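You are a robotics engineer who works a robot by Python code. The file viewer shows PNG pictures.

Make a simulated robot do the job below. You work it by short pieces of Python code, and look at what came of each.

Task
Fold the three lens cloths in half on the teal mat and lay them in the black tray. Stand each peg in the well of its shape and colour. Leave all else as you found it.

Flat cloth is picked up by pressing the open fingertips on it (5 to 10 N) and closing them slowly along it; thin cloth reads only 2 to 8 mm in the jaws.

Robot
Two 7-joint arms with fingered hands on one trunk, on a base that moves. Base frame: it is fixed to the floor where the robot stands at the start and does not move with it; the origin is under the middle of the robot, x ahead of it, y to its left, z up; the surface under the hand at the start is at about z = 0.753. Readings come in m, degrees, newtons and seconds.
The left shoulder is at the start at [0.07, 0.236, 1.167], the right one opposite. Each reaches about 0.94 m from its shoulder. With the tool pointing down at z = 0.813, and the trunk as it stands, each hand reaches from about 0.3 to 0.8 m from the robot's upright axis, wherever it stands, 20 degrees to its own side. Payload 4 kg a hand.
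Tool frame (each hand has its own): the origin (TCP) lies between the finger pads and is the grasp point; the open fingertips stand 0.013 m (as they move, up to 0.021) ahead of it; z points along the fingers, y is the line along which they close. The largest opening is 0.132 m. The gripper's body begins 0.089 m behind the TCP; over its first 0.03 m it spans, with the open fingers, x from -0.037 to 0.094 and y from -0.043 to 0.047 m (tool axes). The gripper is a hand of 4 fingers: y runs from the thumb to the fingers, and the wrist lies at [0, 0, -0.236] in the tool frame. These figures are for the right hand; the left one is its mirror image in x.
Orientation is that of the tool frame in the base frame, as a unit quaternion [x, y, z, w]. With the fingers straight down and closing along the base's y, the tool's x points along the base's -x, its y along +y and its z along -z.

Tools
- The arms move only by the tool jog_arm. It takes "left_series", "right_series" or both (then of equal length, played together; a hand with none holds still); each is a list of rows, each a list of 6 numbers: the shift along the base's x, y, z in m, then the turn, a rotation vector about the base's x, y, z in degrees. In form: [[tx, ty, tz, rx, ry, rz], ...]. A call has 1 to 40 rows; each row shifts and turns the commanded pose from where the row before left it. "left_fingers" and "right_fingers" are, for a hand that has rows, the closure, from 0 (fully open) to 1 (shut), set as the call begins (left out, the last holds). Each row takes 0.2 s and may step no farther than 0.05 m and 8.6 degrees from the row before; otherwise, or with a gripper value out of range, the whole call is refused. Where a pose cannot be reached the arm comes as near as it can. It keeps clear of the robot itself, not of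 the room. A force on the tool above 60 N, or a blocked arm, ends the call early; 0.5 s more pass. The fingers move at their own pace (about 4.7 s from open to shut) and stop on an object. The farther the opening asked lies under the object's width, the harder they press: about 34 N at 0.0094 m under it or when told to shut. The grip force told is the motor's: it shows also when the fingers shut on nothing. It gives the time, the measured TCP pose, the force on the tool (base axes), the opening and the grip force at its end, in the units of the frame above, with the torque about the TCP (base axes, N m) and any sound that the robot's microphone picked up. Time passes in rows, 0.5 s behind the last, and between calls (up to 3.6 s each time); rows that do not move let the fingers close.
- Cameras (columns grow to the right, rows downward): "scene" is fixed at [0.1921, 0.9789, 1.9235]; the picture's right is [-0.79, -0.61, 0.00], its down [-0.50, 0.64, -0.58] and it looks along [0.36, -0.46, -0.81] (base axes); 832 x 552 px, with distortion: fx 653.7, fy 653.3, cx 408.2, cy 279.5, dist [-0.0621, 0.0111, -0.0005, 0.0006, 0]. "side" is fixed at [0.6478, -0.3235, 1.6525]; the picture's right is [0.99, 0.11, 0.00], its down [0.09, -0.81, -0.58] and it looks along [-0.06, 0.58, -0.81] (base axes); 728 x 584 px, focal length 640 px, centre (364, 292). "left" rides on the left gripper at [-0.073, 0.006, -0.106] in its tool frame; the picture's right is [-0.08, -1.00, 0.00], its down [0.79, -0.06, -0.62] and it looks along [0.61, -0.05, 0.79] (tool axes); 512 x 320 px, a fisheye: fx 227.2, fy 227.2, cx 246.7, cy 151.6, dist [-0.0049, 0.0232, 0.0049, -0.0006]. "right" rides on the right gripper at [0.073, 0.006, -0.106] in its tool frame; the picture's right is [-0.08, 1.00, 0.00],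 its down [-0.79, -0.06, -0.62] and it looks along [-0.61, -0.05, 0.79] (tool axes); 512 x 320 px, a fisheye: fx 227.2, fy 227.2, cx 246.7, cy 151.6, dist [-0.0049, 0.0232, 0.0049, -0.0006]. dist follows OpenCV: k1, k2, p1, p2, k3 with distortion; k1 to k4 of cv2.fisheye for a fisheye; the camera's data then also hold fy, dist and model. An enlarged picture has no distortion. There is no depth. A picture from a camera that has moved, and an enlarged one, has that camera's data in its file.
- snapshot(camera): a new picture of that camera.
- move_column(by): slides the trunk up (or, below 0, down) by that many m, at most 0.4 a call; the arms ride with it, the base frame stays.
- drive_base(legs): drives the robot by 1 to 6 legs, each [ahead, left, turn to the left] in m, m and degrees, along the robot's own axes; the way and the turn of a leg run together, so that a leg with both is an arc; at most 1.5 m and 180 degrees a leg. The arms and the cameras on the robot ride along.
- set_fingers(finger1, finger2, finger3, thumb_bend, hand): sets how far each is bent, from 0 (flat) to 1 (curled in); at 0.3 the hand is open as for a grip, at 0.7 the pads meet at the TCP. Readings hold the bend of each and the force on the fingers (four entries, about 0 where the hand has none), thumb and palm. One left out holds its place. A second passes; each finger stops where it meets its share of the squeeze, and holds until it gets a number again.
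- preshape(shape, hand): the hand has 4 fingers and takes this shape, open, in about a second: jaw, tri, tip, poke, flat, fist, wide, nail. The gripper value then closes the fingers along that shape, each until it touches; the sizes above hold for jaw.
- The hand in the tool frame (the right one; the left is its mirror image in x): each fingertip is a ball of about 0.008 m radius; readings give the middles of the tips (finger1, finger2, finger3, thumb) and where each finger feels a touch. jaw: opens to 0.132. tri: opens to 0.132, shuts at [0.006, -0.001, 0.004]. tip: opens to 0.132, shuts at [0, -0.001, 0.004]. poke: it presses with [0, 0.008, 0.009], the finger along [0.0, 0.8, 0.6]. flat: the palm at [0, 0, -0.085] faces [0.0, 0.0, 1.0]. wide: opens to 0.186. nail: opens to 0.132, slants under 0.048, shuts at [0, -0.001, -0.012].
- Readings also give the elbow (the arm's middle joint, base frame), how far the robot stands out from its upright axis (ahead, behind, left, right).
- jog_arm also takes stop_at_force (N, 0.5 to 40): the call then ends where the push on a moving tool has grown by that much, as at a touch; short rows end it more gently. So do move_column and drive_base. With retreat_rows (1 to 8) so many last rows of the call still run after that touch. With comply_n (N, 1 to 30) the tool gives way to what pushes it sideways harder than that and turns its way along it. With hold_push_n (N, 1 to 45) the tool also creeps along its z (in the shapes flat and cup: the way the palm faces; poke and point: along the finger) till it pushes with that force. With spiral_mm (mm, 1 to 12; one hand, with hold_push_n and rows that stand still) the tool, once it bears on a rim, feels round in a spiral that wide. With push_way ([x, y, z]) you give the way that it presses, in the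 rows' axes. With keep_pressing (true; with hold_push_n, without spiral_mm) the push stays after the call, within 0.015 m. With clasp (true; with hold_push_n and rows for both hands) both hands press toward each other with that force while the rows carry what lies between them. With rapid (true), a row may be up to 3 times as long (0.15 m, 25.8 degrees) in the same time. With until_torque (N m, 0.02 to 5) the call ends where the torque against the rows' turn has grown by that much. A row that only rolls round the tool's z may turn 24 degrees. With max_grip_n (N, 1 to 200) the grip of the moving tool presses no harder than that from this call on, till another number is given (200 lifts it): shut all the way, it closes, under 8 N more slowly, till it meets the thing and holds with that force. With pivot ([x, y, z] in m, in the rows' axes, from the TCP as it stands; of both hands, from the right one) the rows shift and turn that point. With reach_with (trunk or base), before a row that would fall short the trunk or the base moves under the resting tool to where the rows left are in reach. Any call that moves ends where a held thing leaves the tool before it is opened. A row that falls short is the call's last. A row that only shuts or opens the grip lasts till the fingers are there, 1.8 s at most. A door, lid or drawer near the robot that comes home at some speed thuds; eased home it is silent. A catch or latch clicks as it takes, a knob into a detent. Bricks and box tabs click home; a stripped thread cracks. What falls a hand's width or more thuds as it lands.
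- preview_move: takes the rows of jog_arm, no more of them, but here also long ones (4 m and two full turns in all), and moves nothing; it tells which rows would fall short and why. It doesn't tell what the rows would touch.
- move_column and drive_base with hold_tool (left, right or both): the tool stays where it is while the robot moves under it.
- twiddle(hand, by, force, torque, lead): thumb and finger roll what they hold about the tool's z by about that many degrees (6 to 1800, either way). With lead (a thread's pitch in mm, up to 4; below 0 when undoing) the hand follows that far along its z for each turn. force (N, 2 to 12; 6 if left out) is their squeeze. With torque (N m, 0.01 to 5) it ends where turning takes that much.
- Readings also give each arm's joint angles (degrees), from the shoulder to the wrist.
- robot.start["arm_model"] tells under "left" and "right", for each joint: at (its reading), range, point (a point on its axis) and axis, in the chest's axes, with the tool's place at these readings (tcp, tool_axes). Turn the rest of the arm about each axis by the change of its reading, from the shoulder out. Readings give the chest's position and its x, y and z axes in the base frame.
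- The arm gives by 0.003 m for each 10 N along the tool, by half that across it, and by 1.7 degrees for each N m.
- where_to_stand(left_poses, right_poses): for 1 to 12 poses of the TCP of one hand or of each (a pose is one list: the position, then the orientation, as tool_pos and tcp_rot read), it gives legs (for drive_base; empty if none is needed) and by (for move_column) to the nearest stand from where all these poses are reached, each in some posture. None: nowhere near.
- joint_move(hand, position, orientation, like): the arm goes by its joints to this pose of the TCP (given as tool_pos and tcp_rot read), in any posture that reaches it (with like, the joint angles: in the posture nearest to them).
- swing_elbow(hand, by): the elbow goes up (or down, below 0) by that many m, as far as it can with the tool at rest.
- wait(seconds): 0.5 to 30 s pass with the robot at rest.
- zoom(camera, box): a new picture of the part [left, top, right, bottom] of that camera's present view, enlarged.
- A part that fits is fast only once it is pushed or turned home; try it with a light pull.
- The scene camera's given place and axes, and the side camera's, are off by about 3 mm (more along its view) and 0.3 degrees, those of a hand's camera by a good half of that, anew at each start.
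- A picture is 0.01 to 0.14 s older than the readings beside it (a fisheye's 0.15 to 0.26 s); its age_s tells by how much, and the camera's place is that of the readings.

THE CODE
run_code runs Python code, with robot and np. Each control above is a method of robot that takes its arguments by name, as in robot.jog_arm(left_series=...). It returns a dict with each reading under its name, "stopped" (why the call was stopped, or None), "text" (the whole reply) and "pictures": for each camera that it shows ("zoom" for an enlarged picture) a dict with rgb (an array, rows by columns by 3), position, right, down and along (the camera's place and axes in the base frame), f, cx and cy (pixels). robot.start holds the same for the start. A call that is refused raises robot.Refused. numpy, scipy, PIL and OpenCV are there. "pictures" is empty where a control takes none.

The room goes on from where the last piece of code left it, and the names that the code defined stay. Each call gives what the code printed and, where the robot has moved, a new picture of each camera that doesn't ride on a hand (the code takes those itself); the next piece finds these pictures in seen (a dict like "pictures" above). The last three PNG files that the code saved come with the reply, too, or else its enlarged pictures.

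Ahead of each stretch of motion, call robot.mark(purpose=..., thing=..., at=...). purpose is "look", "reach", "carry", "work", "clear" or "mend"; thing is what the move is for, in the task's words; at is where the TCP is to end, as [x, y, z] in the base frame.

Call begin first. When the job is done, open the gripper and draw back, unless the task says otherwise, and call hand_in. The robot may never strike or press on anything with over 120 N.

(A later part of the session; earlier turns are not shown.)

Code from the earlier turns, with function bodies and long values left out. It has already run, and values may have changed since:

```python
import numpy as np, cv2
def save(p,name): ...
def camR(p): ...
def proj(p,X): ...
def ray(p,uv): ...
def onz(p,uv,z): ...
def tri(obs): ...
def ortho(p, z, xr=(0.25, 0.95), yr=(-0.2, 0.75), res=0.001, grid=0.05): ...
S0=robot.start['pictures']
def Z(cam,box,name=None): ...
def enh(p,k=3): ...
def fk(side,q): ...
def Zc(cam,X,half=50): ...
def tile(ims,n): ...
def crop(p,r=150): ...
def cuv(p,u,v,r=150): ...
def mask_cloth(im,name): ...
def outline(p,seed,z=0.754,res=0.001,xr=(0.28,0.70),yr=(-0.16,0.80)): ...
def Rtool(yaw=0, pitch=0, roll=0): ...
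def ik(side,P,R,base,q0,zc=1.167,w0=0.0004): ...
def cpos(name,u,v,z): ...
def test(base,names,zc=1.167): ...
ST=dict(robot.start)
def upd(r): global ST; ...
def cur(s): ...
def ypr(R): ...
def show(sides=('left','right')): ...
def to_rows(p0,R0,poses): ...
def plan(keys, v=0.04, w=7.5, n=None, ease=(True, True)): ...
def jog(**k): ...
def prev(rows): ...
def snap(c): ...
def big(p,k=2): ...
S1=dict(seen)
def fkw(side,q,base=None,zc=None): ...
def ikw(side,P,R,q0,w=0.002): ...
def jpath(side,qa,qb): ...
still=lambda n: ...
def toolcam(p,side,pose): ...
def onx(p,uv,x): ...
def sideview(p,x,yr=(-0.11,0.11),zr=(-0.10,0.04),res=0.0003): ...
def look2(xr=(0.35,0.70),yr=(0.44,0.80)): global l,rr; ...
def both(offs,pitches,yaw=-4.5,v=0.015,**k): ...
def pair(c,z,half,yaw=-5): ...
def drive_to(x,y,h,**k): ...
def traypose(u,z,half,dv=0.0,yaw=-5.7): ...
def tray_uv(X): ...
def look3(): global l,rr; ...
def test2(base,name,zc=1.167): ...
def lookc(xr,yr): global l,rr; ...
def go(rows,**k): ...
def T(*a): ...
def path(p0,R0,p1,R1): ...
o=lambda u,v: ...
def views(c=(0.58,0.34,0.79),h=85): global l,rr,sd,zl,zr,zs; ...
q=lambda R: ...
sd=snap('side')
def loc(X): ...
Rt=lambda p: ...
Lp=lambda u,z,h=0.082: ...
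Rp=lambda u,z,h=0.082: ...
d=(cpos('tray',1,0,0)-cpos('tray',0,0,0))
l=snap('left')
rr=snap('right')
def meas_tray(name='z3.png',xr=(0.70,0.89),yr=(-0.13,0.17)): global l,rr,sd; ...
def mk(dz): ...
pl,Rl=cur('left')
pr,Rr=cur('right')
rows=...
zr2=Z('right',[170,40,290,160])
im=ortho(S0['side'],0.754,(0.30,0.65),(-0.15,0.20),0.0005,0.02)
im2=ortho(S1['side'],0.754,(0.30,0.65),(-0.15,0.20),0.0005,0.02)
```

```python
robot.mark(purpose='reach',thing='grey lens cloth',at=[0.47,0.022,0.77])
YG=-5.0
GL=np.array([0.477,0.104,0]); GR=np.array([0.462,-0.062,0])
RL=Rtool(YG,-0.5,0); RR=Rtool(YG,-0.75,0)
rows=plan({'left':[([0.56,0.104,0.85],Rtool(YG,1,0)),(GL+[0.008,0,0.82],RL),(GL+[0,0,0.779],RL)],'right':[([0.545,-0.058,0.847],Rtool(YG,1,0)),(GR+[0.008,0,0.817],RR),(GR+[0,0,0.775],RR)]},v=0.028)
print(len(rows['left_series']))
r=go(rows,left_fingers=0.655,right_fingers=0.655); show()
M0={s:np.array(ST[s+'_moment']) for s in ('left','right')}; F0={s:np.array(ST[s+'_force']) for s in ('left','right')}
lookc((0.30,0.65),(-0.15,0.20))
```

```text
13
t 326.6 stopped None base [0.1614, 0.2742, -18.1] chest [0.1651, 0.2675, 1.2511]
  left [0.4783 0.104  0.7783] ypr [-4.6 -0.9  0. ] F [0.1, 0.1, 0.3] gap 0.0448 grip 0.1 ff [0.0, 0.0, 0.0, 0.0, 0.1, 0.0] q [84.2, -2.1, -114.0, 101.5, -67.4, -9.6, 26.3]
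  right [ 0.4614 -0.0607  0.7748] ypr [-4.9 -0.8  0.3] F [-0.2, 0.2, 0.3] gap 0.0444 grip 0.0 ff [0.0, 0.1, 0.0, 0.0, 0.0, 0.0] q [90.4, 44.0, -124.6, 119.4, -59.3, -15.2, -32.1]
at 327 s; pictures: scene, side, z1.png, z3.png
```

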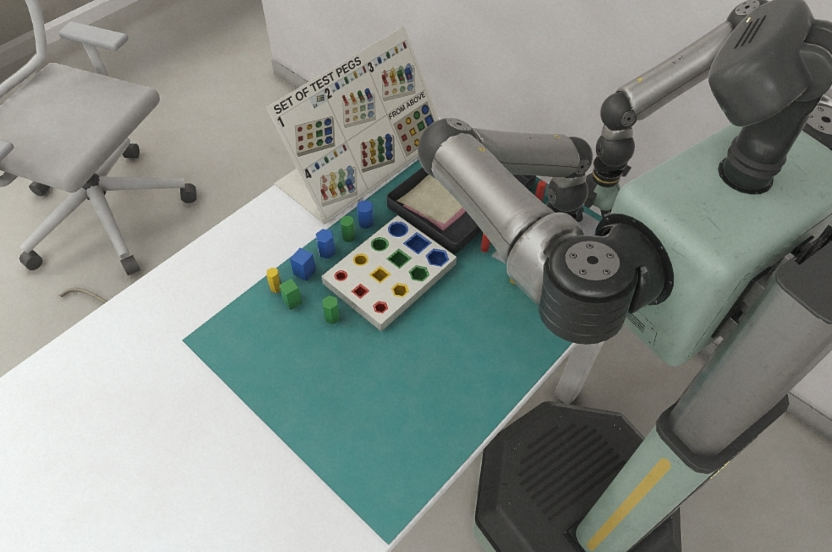

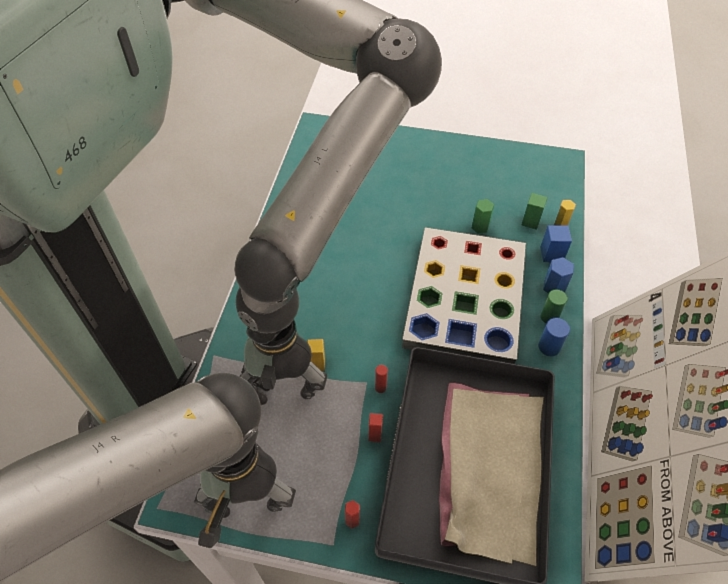

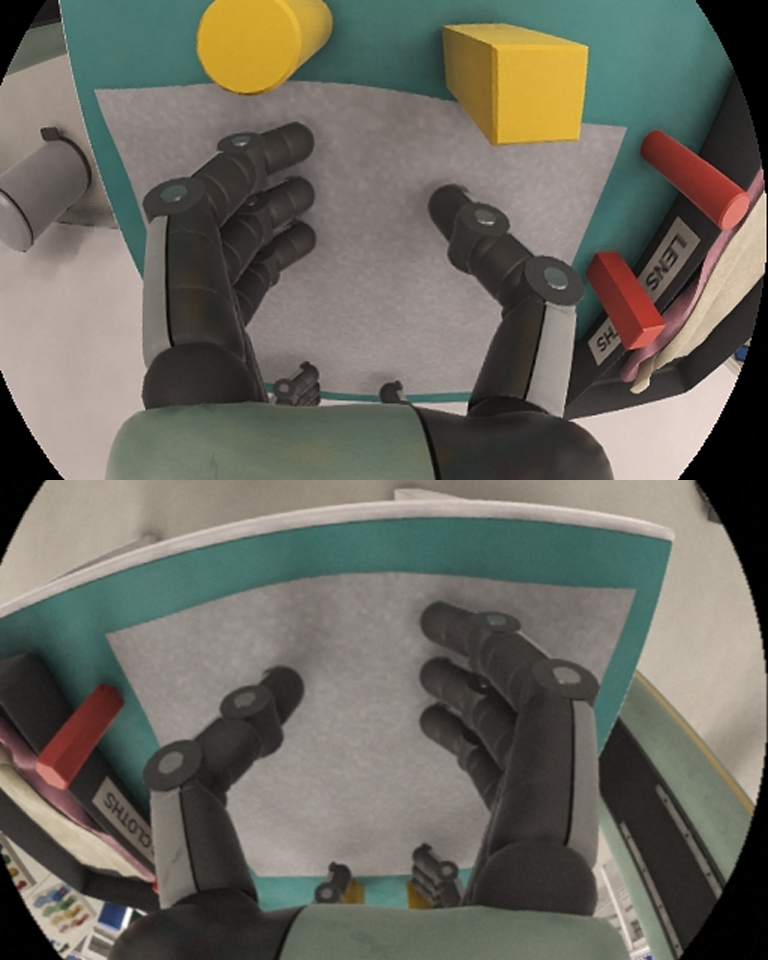

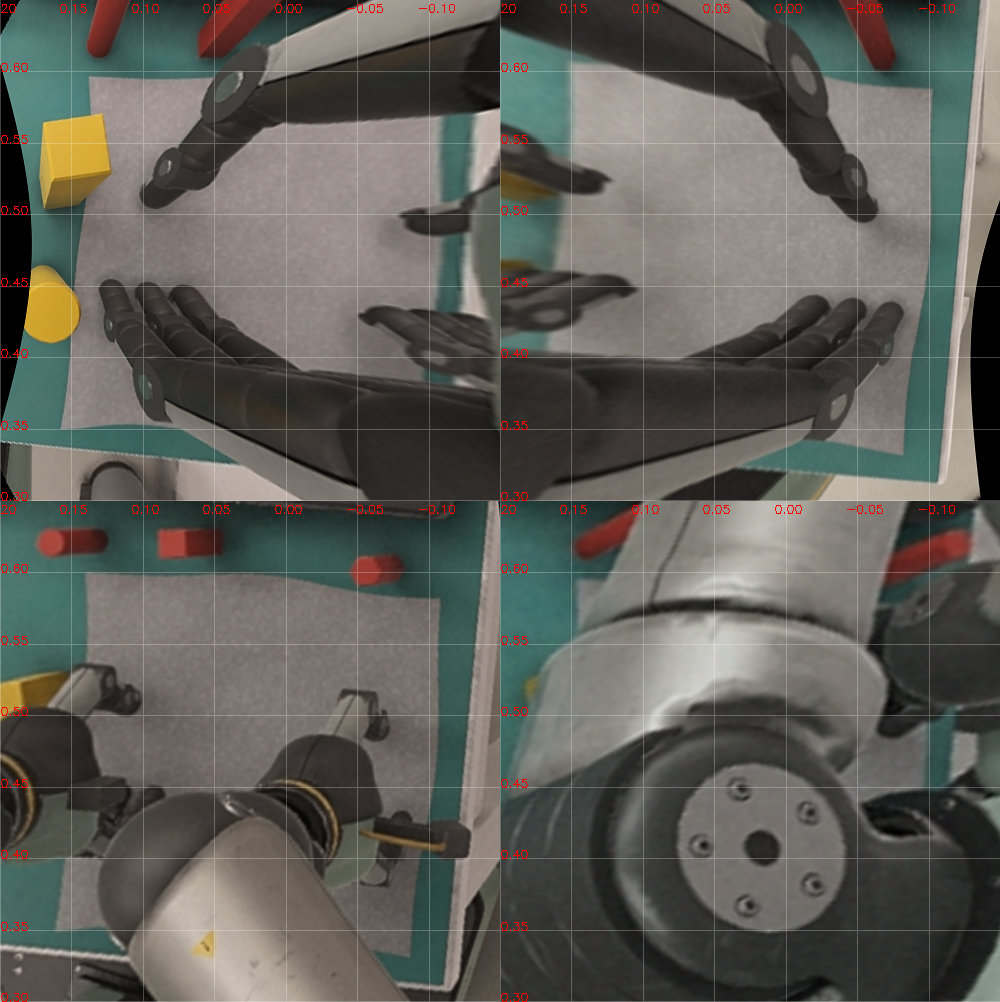

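```python
axg=np.array([-np.sin(np.radians(YG)),np.cos(np.radians(YG)),0])
def share():
    out={}
    for s in ('left','right'):
        dF=np.array(ST[s+'_force'])-F0[s]; dM=np.array(ST[s+'_moment'])-M0[s]
        out[s]=(dM@axg+0.014*dF[0],dF[2])
    print({k:np.round(v,3) for k,v in out.items()}); return out
rows=plan({'left':[([0.4745,0.104,0.7725],RL)],'right':[([0.4635,-0.061,0.7695],RR)]},n=3,ease=(False,True))
rows={k:v+still(4) for k,v in rows.items()}
r=jog(**rows,hold_push_n=5.5); show(); sh=share()
```

```text
t 328.5 stopped None base [0.1614, 0.2742, -18.1] chest [0.1644, 0.2679, 1.2511]
  left [0.4752 0.1038 0.7715] ypr [-4.9 -0.4 -0.1] F [1.5, 1.4, 5.0] gap 0.0458 grip 0.1 ff [0.0, 0.0, 0.0, 0.0, 0.0, 0.1] q [83.4, -2.6, -114.7, 101.2, -66.9, -10.9, 25.9]
  right [ 0.4635 -0.061   0.7681] ypr [-4.9 -0.7  0.3] F [-1.3, 0.0, 3.9] gap 0.0455 grip 0.1 ff [0.1, 0.1, 0.0, 0.0, 0.0, 0.1] q [89.4, 43.7, -124.6, 118.2, -58.6, -15.5, -33.0]
{'left': array([0.011, 4.7  ]), 'right': array([-0.16,  3.6 ])}
at 329 s; pictures: scene, side
```

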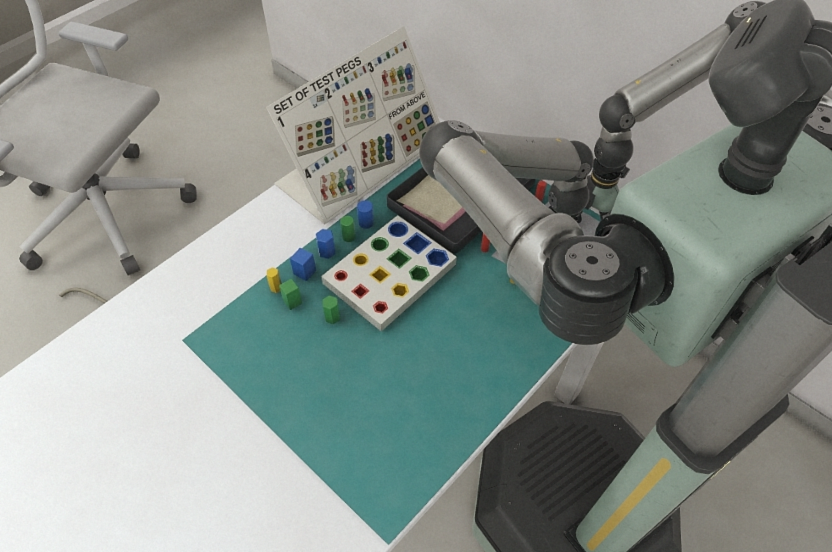

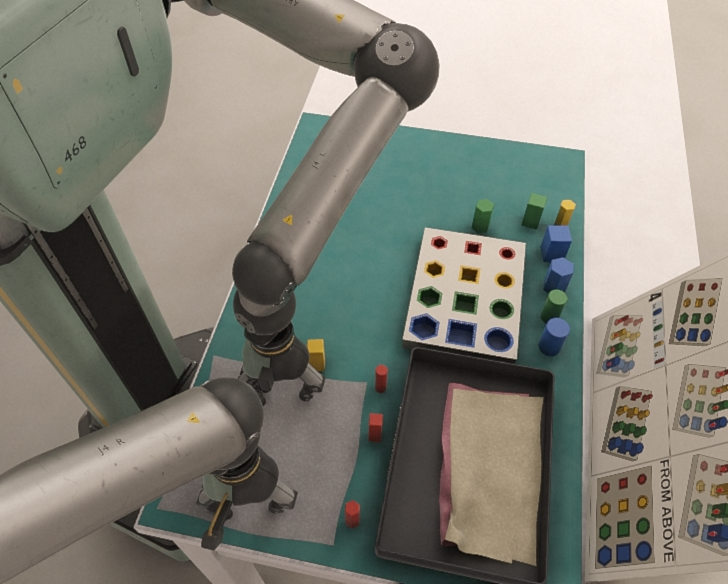

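```python
robot.mark(purpose='work',thing='grey lens cloth',at=[0.47,0.022,0.769])
r=jog(left_series=still(3),right_series=[[0,0,0,*(-axg*0.6)]]+still(2),hold_push_n=5.5); sh=share()
if all(abs(m/f)<0.024 for m,f in sh.values()):
    r=jog(left_series=still(2),right_series=still(2),left_fingers=0.86,right_fingers=0.86,hold_push_n=5.5)
show(); print(ST['left_bend'],ST['right_bend'])
zl=Z('left',[170,50,330,210]); zr=Z('right',[160,50,320,210]); save(tile([zl['rgb'],zr['rgb']],2),'z1.png')
l=snap('left'); rr=snap('right'); sd=snap('side')
save(tile([ortho(p,z,(0.30,0.65),(-0.15,0.20),0.0007) for p,z in ((l,0.757),(rr,0.7545))],2),'z3.png')
```

```text
{'left': array([0.113, 5.4  ]), 'right': array([0.013, 5.4  ])}
t 331.9 stopped None base [0.1614, 0.2742, -18.1] chest [0.1641, 0.268, 1.2512]
  left [0.4737 0.1042 0.7702] ypr [-5.2 -0.3 -0.2] F [0.0, 0.6, 5.2] gap 0.0095 grip 1.1 ff [0.0, 0.1, 0.0, 0.1, 0.0, 0.0] q [83.2, -2.7, -114.8, 101.3, -66.8, -11.2, 25.9]
  right [ 0.4638 -0.0611  0.7668] ypr [-4.9 -0.4  0.1] F [-0.9, 0.7, 6.3] gap 0.0098 grip 0.8 ff [0.0, 0.0, 0.0, 0.1, 0.1, 0.0] q [89.2, 43.4, -124.7, 118.1, -58.6, -16.1, -32.7]
[0.7, 0.68, 0.69, 0.68] [0.69, 0.69, 0.69, 0.68]
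at 332 s; pictures: scene, side, z1.png, z3.png
```

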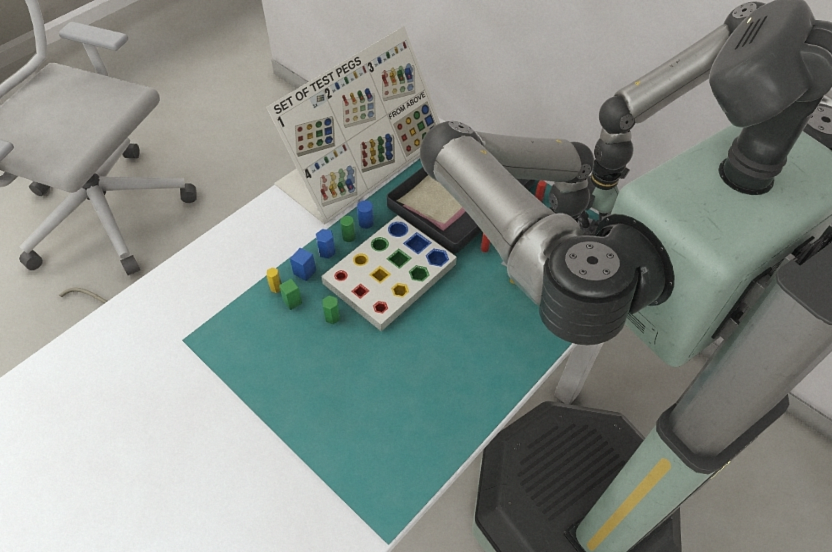

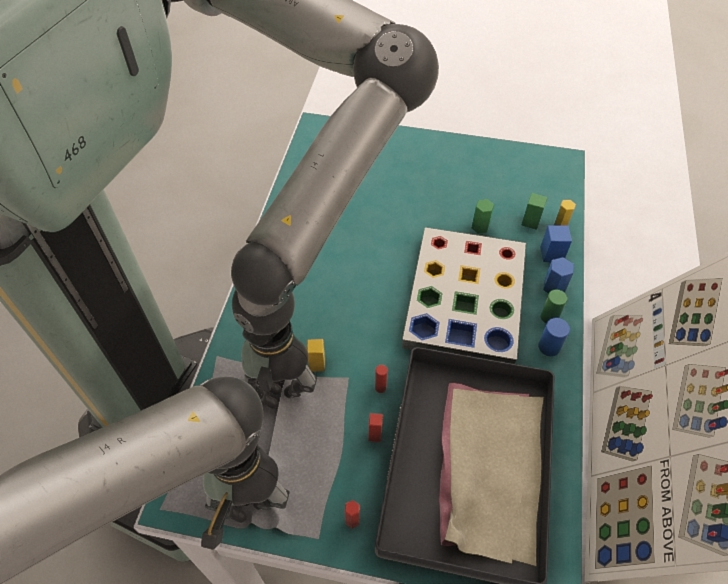

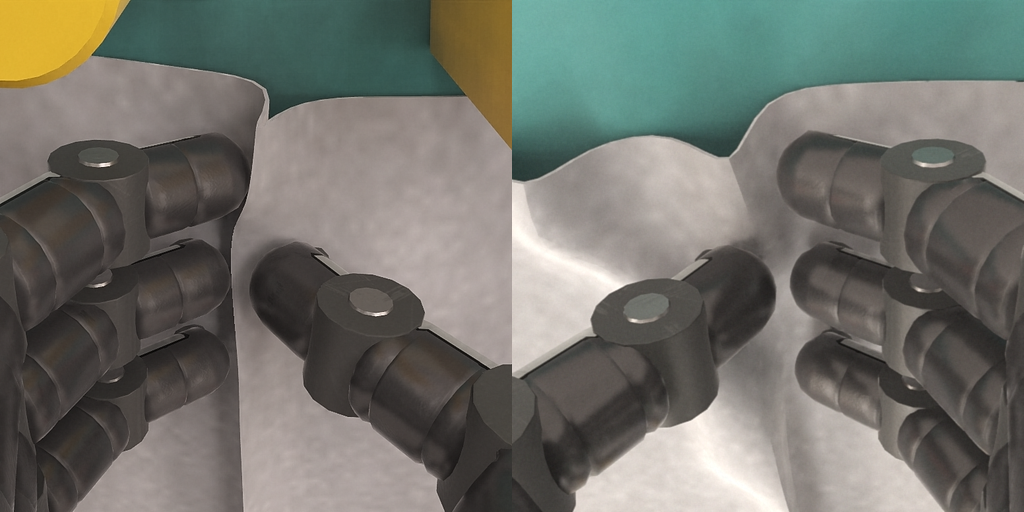

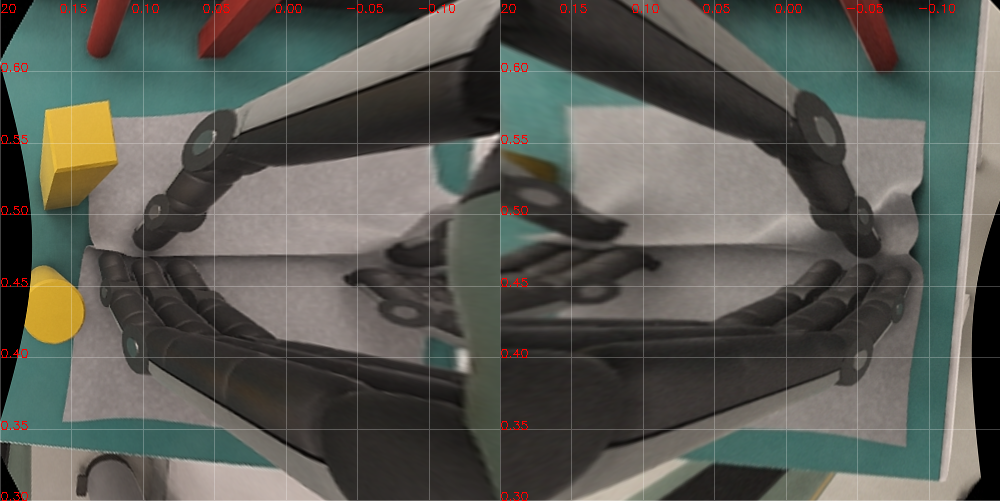

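```python
sh=share()
zl3=Z('left',[205,215,275,285]); zr3=Z('right',[215,215,285,285]); save(tile([zl3['rgb'],zr3['rgb']],2),'z1.png')
uv=proj(sd,[0.465,-0.075,0.765])[0]
zs=Z('side',[uv[0]-45,uv[1]-38,uv[0]+45,uv[1]+34]); save(zs,'z2.png')
zr2=Z('right',[205,100,285,180]); im=zr2['rgb'].astype(float); save(np.clip((im-120)*2+120,0,255).astype(np.uint8),'z3.png')
```

```text
{'left': array([0.051, 4.9  ]), 'right': array([-0.033,  6.   ])}
at 332 s; pictures: z1.png, z2.png, z3.png
```

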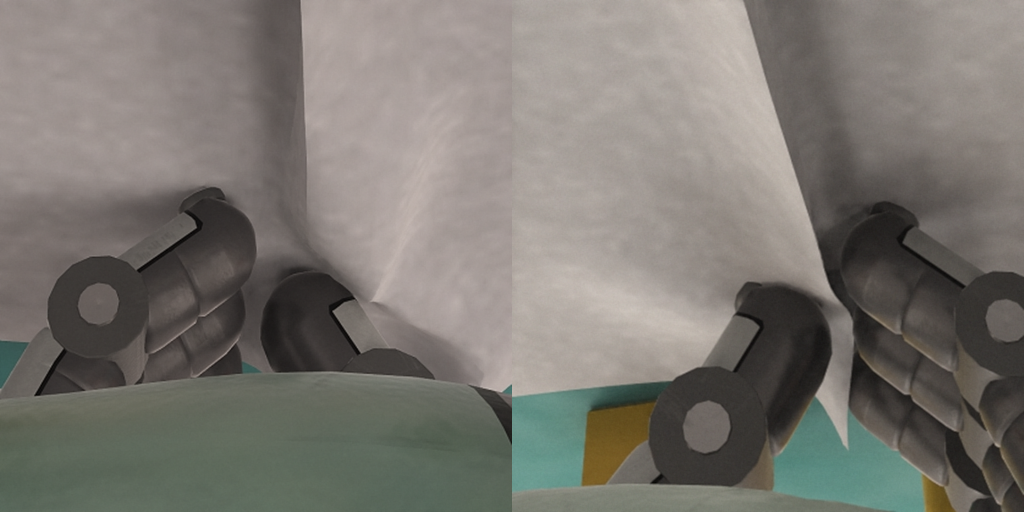

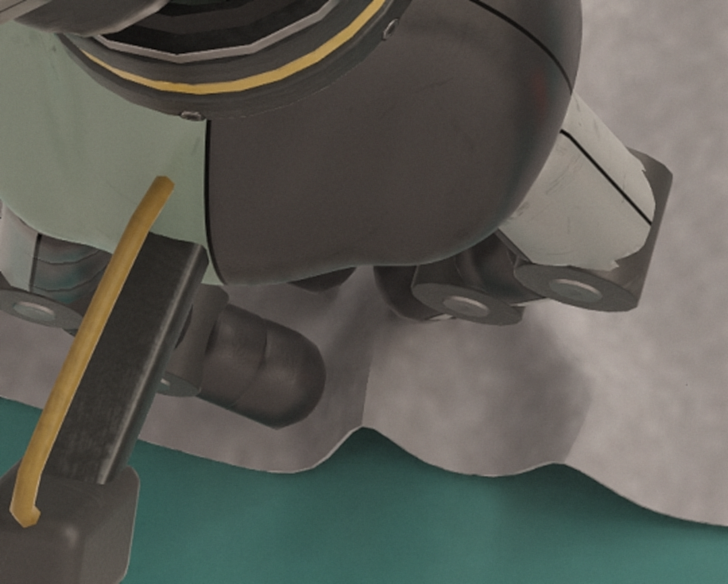

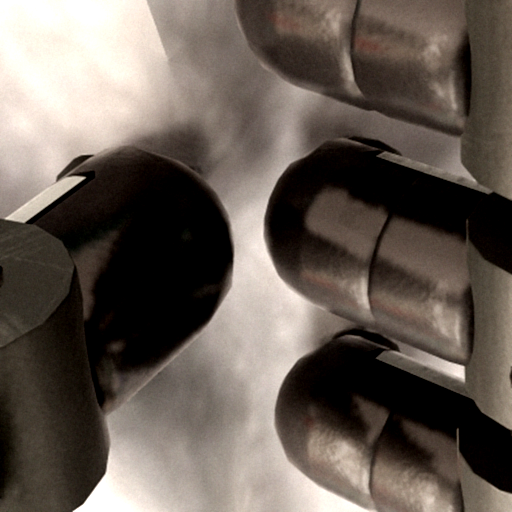

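```python
upd(robot.set_fingers(finger1=0.69,finger2=0.735,finger3=0.69,thumb_bend=0.725,hand='left'))
robot.mark(purpose='mend',thing='grey lens cloth',at=[0.468,-0.055,0.783])
r=jog(right_series=[[0.002,0,0.005,0,0,0],[0.002,0.001,0.007,0,0,0],[0.001,0.002,0.004,0,0,0],[0,0.002,0.001,0,0,0]],right_fingers=0.76)
show(); print(ST['left_bend'],ST['right_bend'])
zl3=Z('left',[205,205,285,285]); zr2=Z('right',[160,50,320,210]); save(tile([zl3['rgb'],zr2['rgb']],2),'z1.png')
sd=snap('side'); uv=proj(sd,[0.465,-0.075,0.765])[0]
zs=Z('side',[uv[0]-45,uv[1]-38,uv[0]+45,uv[1]+34]); save(zs,'z2.png')
```

```text
t 334.1 stopped None base [0.1614, 0.2742, -18.1] chest [0.164, 0.268, 1.2511]
  left [0.4731 0.104  0.7715] ypr [-5.3 -0.4 -0.3] F [-2.0, 2.7, 8.9] gap 0.0143 grip 0.1 ff [0.0, 0.1, 0.0, 0.0, 0.1, 0.0] q [83.3, -2.6, -114.7, 101.5, -66.8, -11.2, 25.8]
  right [ 0.4687 -0.0568  0.7812] ypr [-4.9 -0.4  0.1] F [-0.5, 0.0, 0.0] gap 0.0311 grip 0.0 ff [0.0, 0.0, 0.1, 0.0, 0.1, 0.0] q [90.7, 43.1, -123.5, 119.3, -60.4, -14.9, -31.0]
[0.7, 0.7, 0.69, 0.7] [0.61, 0.61, 0.61, 0.61]
at 334 s; pictures: scene, side, z1.png, z2.png
```

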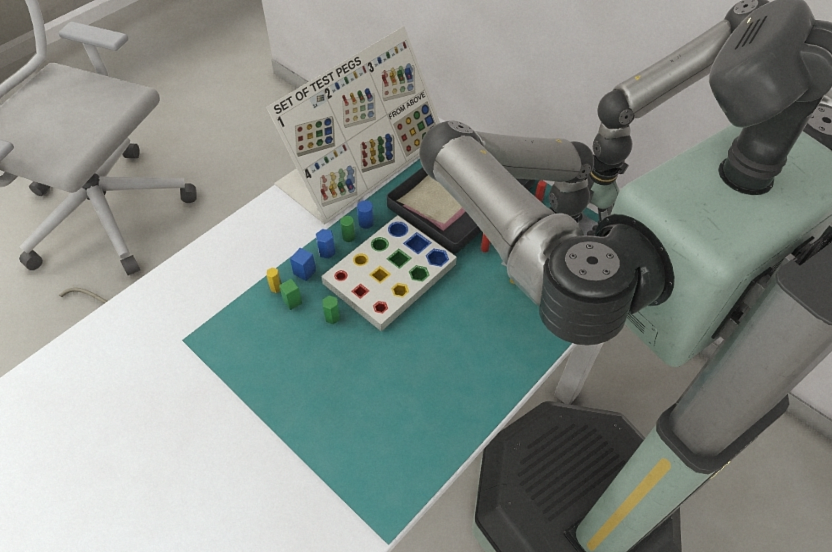

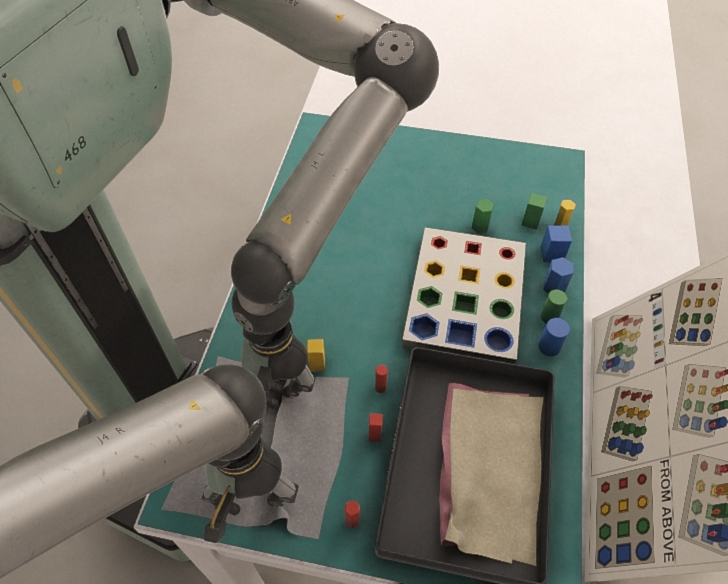

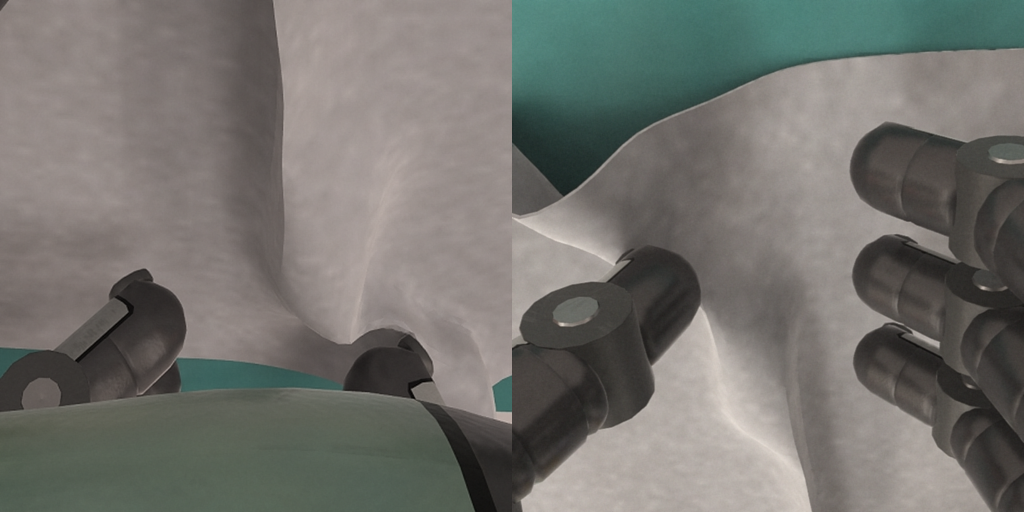

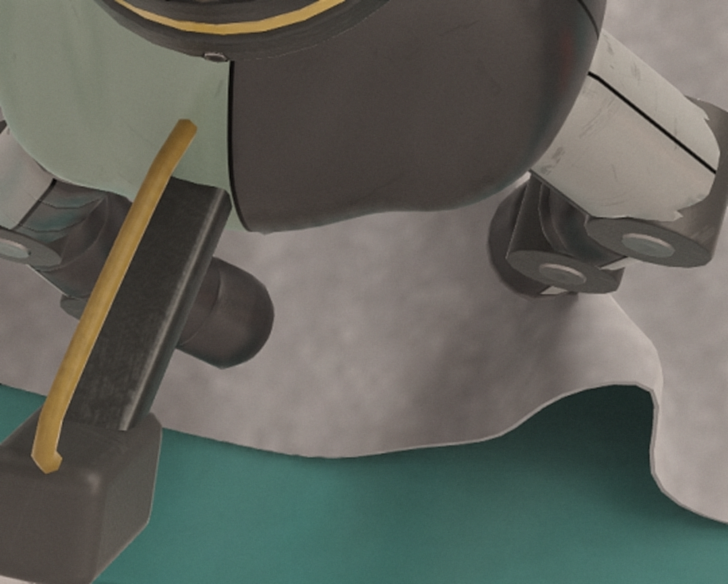

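```python
robot.mark(purpose='work',thing='grey lens cloth',at=[0.473,0.10,0.825])
pl,Rl=cur('left'); pr,Rr=cur('right')
rows=plan({'left':[(pl+[0.001,0,0.012],Rl),(pl+[0.002,-0.001,0.055],Rtool(YG,0,0))],'right':[(pr+[0,0,0.012],Rr),(pr+[0.0,0.002,0.022],Rr)]},v=0.011)
r=go(rows,right_fingers=0.66); show(); print(ST['left_bend'])
zl=Z('left',[130,40,370,280]); zr=Z('right',[120,40,360,280]); save(tile([zl['rgb'],zr['rgb']],2),'z1.png')
sd=snap('side'); uv=proj(sd,[0.48,-0.02,0.775])[0]
zs=Z('side',[uv[0]-90,uv[1]-80,uv[0]+90,uv[1]+66]); save(zs,'z2.png')
```

```text
t 336.8 stopped None base [0.1614, 0.2742, -18.1] chest [0.1648, 0.2675, 1.251]
  left [0.4757 0.1031 0.8232] ypr [-5.2  0.1  0.2] F [0.3, -0.1, 0.2] gap 0.0147 grip 0.0 ff [0.1, 0.1, 0.0, 0.0, 0.1, 0.0] q [88.3, -1.8, -109.6, 106.4, -71.9, -7.2, 30.2]
  right [ 0.4689 -0.055   0.8032] ypr [-4.9 -0.4  0.1] F [-0.3, -0.1, 0.1] gap 0.0448 grip 0.0 ff [0.0, 0.0, 0.0, 0.1, 0.0, 0.1] q [93.2, 43.8, -122.2, 121.9, -63.0, -13.2, -28.8]
[0.69, 0.71, 0.69, 0.7]
at 337 s; pictures: scene, side, z1.png, z2.png
```

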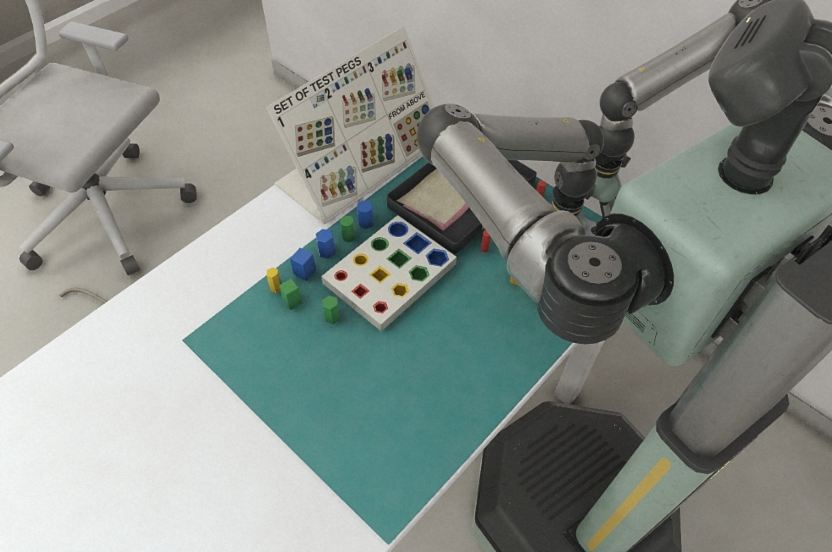

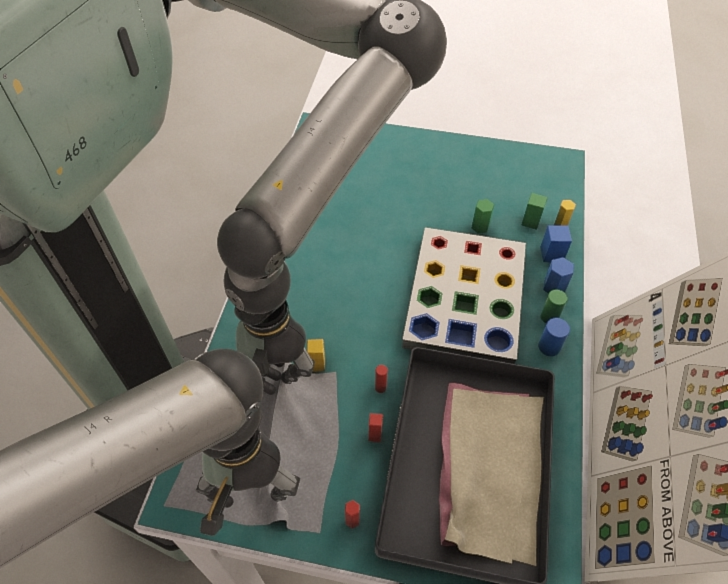

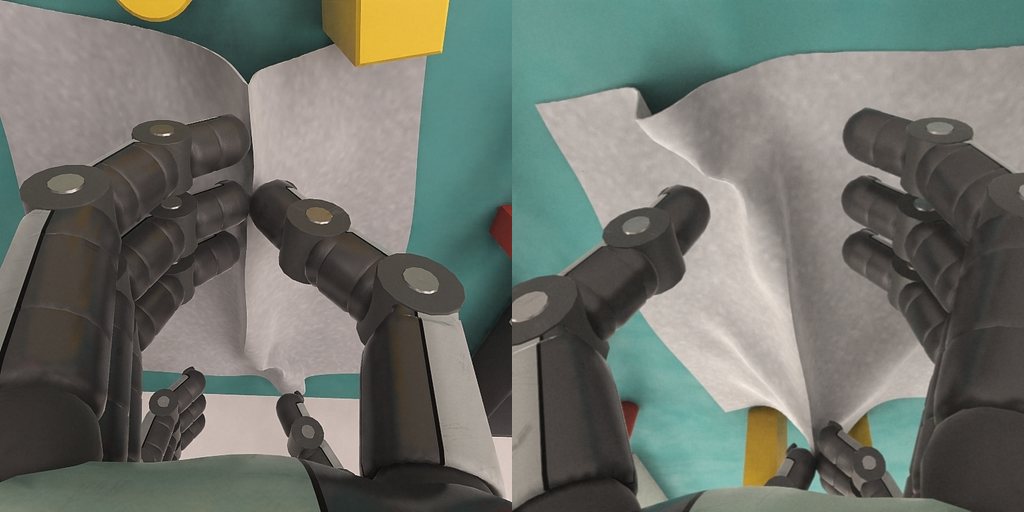

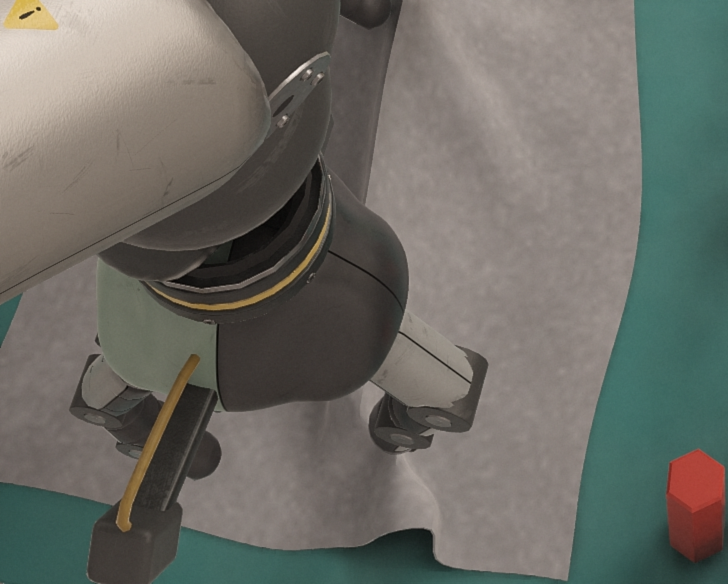

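```python
T((zr,o(735,185)),(zl,(275,369)))
T((zr,o(640,118)),(zs,(432,532)))
T((zr,o(640,118)),(zl,(303,393)))
zl3=Z('left',[215,180,295,245]); zr2=Z('right',[170,70,290,210])
enh=lambda p:np.clip((p['rgb'].astype(float)-125)*2.2+125,0,255).astype(np.uint8)
save(tile([enh(zl3),enh(zr2)],2),'z1.png')
l=snap('left'); rr=snap('right')
save(tile([ortho(p,z,(0.30,0.65),(-0.15,0.20),0.0007) for p,z in ((l,0.757),(rr,0.7545))],2),'z3.png')
```

```text
[ 0.491  -0.0539  0.7799] [0.0017 0.0017]
[ 0.5167 -0.0868  0.776 ] [0.0026 0.0026]
[ 0.5143 -0.0853  0.7798] [0.0007 0.0007]
at 342 s; pictures: z1.png, z3.png
```

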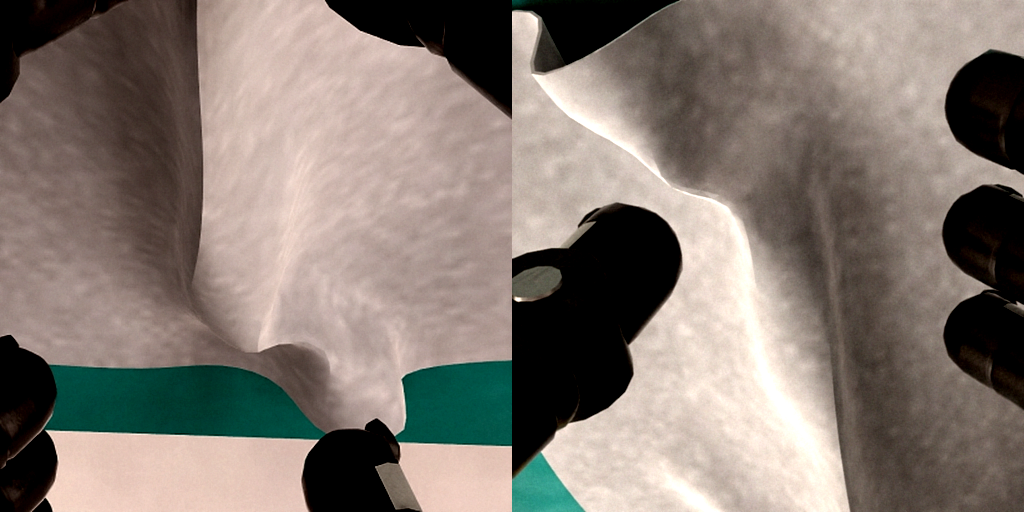

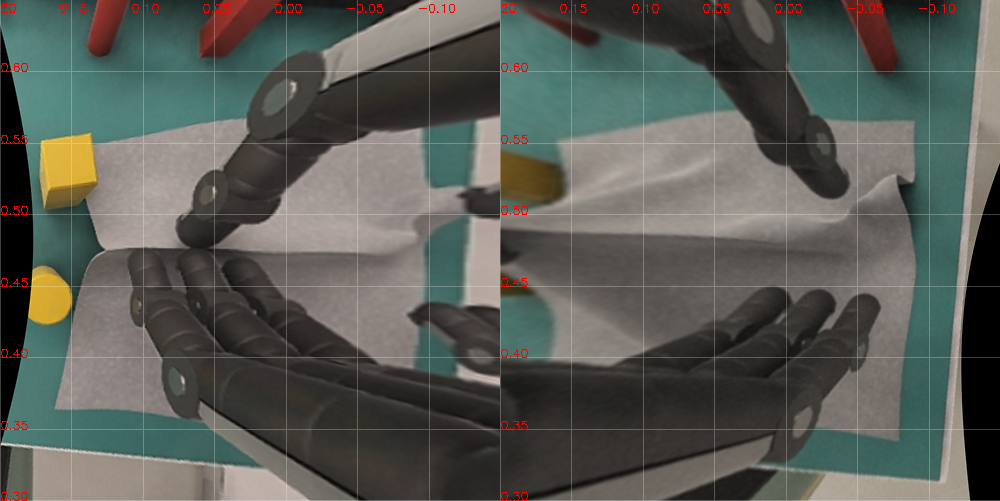

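```python
robot.mark(purpose='reach',thing='grey lens cloth',at=[0.465,-0.047,0.768])
RR2=Rtool(YG,-0.35,0)
rows=plan({'right':[([0.466,-0.048,0.795],RR2),([0.4655,-0.047,0.7695],RR2)]},n=7)
r=go(rows,right_fingers=0.47); M0['right']=np.array(ST['right_moment']); F0['right']=np.array(ST['right_force'])
r=jog(right_series=still(4),hold_push_n=5); show(['right']); sh=share()
zr=Z('right',[140,30,340,230]); save(zr,'z1.png')
```

```text
t 344.5 stopped None base [0.1614, 0.2742, -18.1] chest [0.1646, 0.2678, 1.2511]
  right [ 0.4656 -0.0468  0.7678] ypr [-4.9 -0.6  0.1] F [0.2, 0.2, 5.1] gap 0.0696 grip 0.0 ff [0.0, 0.0, 0.0, 0.0, 0.0, 0.1] q [88.1, 41.6, -123.1, 118.4, -59.9, -16.5, -30.4]
{'left': array([0.01, 0.  ]), 'right': array([0.152, 5.2  ])}
at 345 s; pictures: scene, side, z1.png
```

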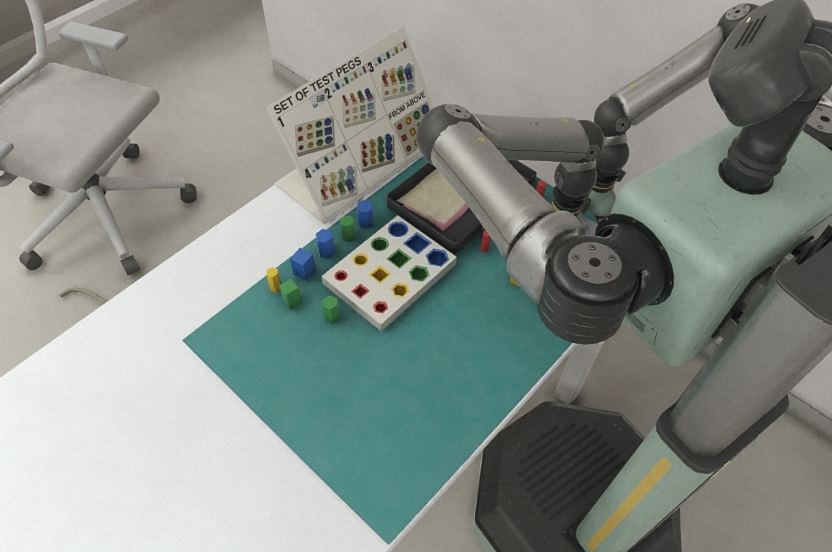

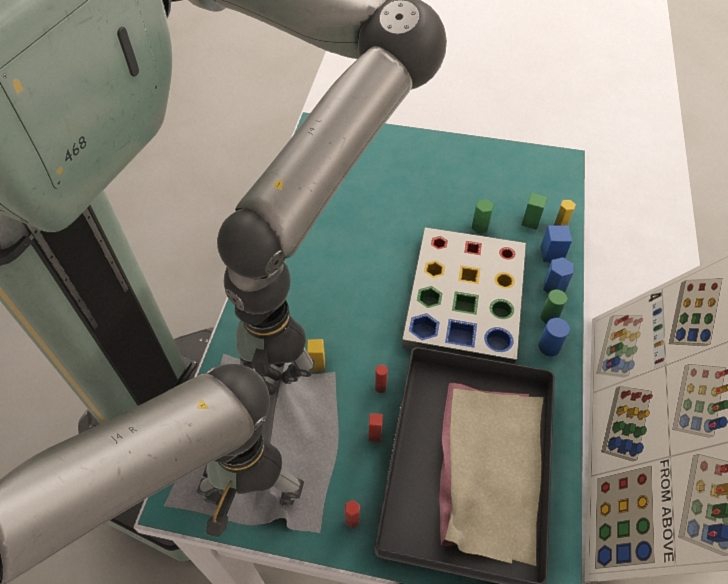

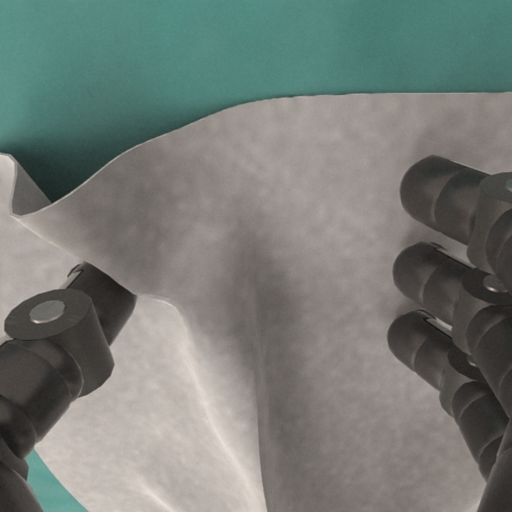

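```python
robot.mark(purpose='work',thing='grey lens cloth',at=[0.476,-0.048,0.768])
r=jog(right_series=[[0.002,-0.0002,0,0,0,0]]*5+still(6),right_fingers=0.88,hold_push_n=5); show(['right']); print(ST['right_bend'])
zr=Z('right',[150,40,330,220]); zl3=Z('left',[215,180,295,260]); save(tile([zl3['rgb'],zr['rgb']],2),'z1.png')
l=snap('left'); rr=snap('right')
save(tile([ortho(p,z,(0.30,0.65),(-0.15,0.20),0.0007) for p,z in ((l,0.757),(rr,0.7545))],2),'z3.png')
sd=snap('side'); uv=proj(sd,[0.475,-0.065,0.765])[0]
zs=Z('side',[uv[0]-45,uv[1]-38,uv[0]+45,uv[1]+34]); save(zs,'z2.png')
```

```text
t 347.5 stopped None base [0.1614, 0.2742, -18.1] chest [0.1641, 0.2679, 1.2512]
  right [ 0.4745 -0.0476  0.7673] ypr [-4.9 -0.6 -0. ] F [-3.3, -0.2, 7.3] gap 0.0091 grip 1.6 ff [0.0, 0.1, 0.1, 0.0, 0.1, 0.0] q [88.1, 40.9, -122.6, 116.7, -60.0, -15.4, -31.0]
[0.7, 0.68, 0.64, 0.68]
at 349 s; pictures: scene, side, z1.png, z3.png, z2.png
```

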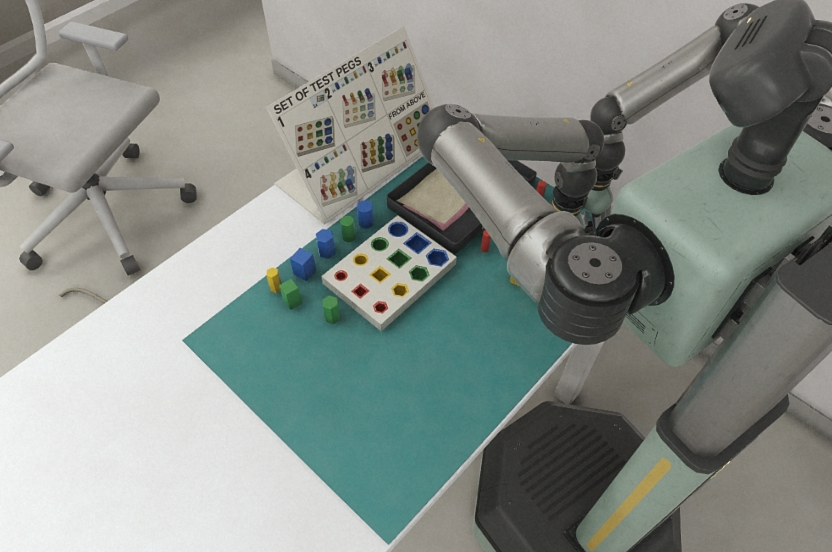

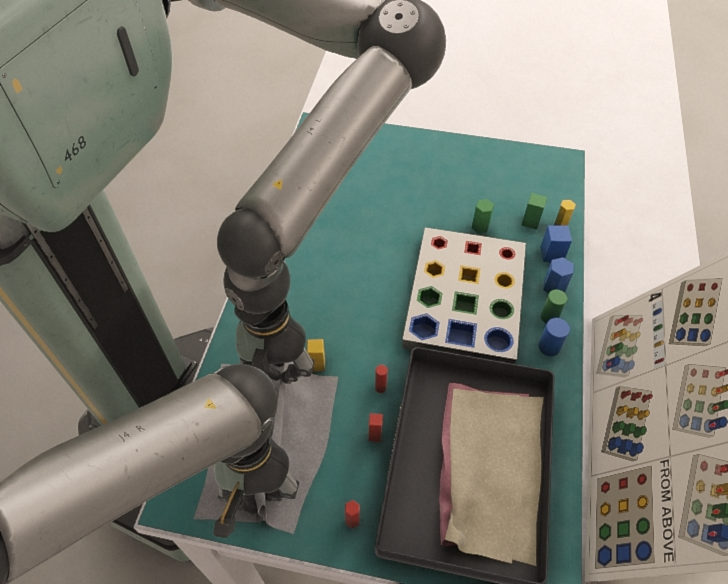

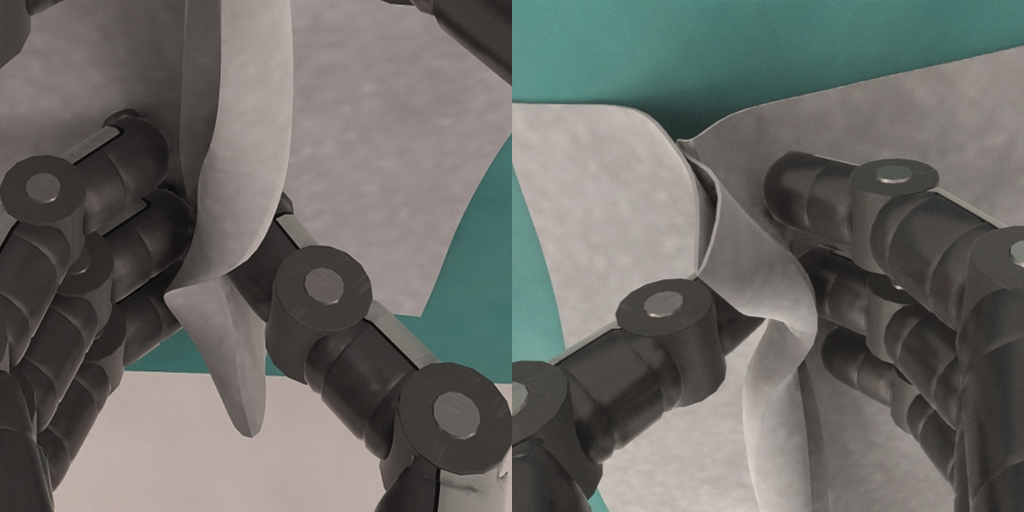

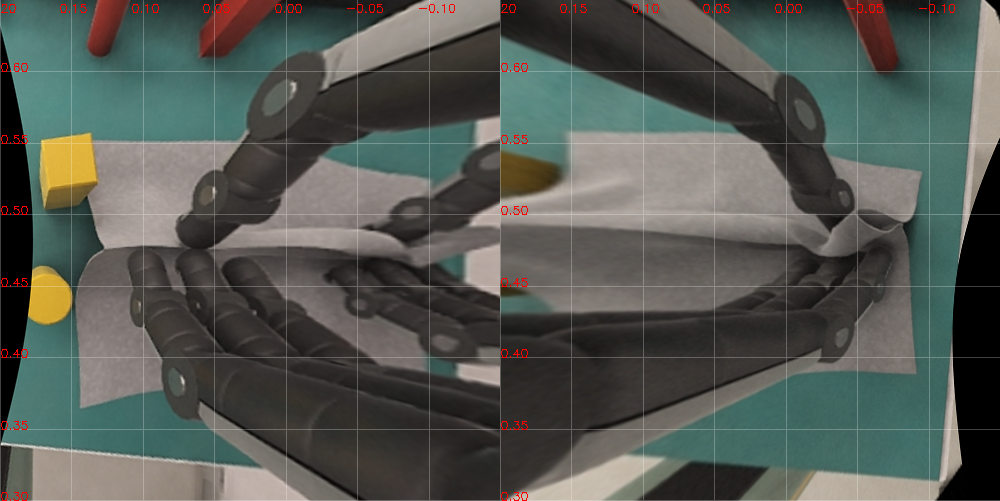

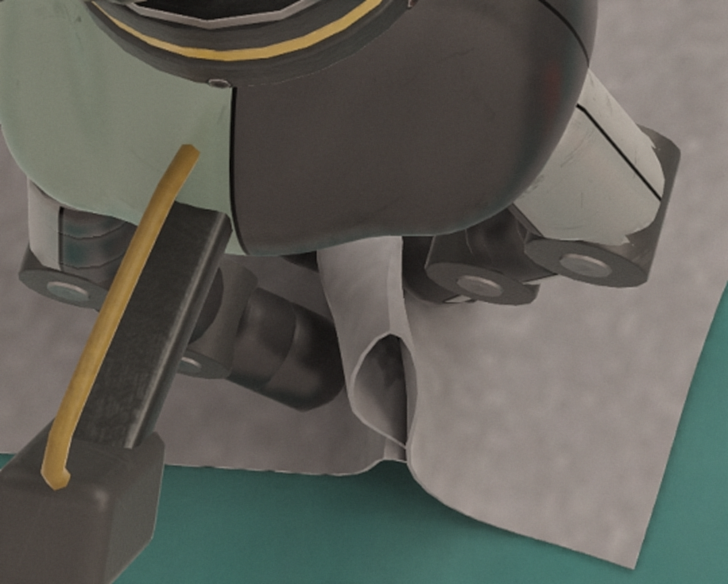

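```python
upd(robot.set_fingers(finger1=0.69,finger2=0.735,finger3=0.69,thumb_bend=0.725,hand='right')); print(ST['right_bend'])
robot.mark(purpose='work',thing='grey lens cloth',at=[0.55,0.02,0.87])
pl,Rl=cur('left'); pr,Rr=cur('right')
rows=plan({'left':[(pl+[0.001,-0.002,0.012],Rl),([0.505,0.094,0.872],Rtool(YG,2,0)),([0.560,0.090,0.900],Rtool(YG,6,0))],
           'right':[(pr+[0.001,-0.001,0.016],Rr),([0.498,-0.056,0.822],Rtool(YG,2,0)),([0.548,-0.060,0.852],Rtool(YG,6,0))]},v=0.014)
print(len(rows['left_series']))
r=go(rows); show(); print(ST['left_bend'],ST['right_bend'])
views((0.54,0.0,0.82),95)
```

```text
[0.69, 0.69, 0.64, 0.7]
11
t 356.1 stopped None base [0.1614, 0.2742, -18.1] chest [0.1652, 0.2674, 1.2509]
  left [0.5599 0.0899 0.8999] ypr [-4.8  5.8 -0. ] F [0.1, 0.2, 0.0] gap 0.0147 grip 0.0 ff [0.0, 0.0, 0.0, 0.0, 0.0, 0.1] q [103.7, 0.1, -111.3, 104.5, -68.7, 2.7, 26.5]
  right [ 0.551  -0.0605  0.8483] ypr [-5.3  6.9 -0.4] F [-0.3, 0.1, 0.0] gap 0.0143 grip 0.0 ff [0.0, 0.0, 0.0, 0.0, 0.0, 0.0] q [97.4, 41.4, -117.3, 116.6, -64.4, -11.2, -30.1]
[0.69, 0.7, 0.69, 0.7] [0.69, 0.7, 0.69, 0.7]
at 357 s; pictures: scene, side, z1.png, z2.png
```

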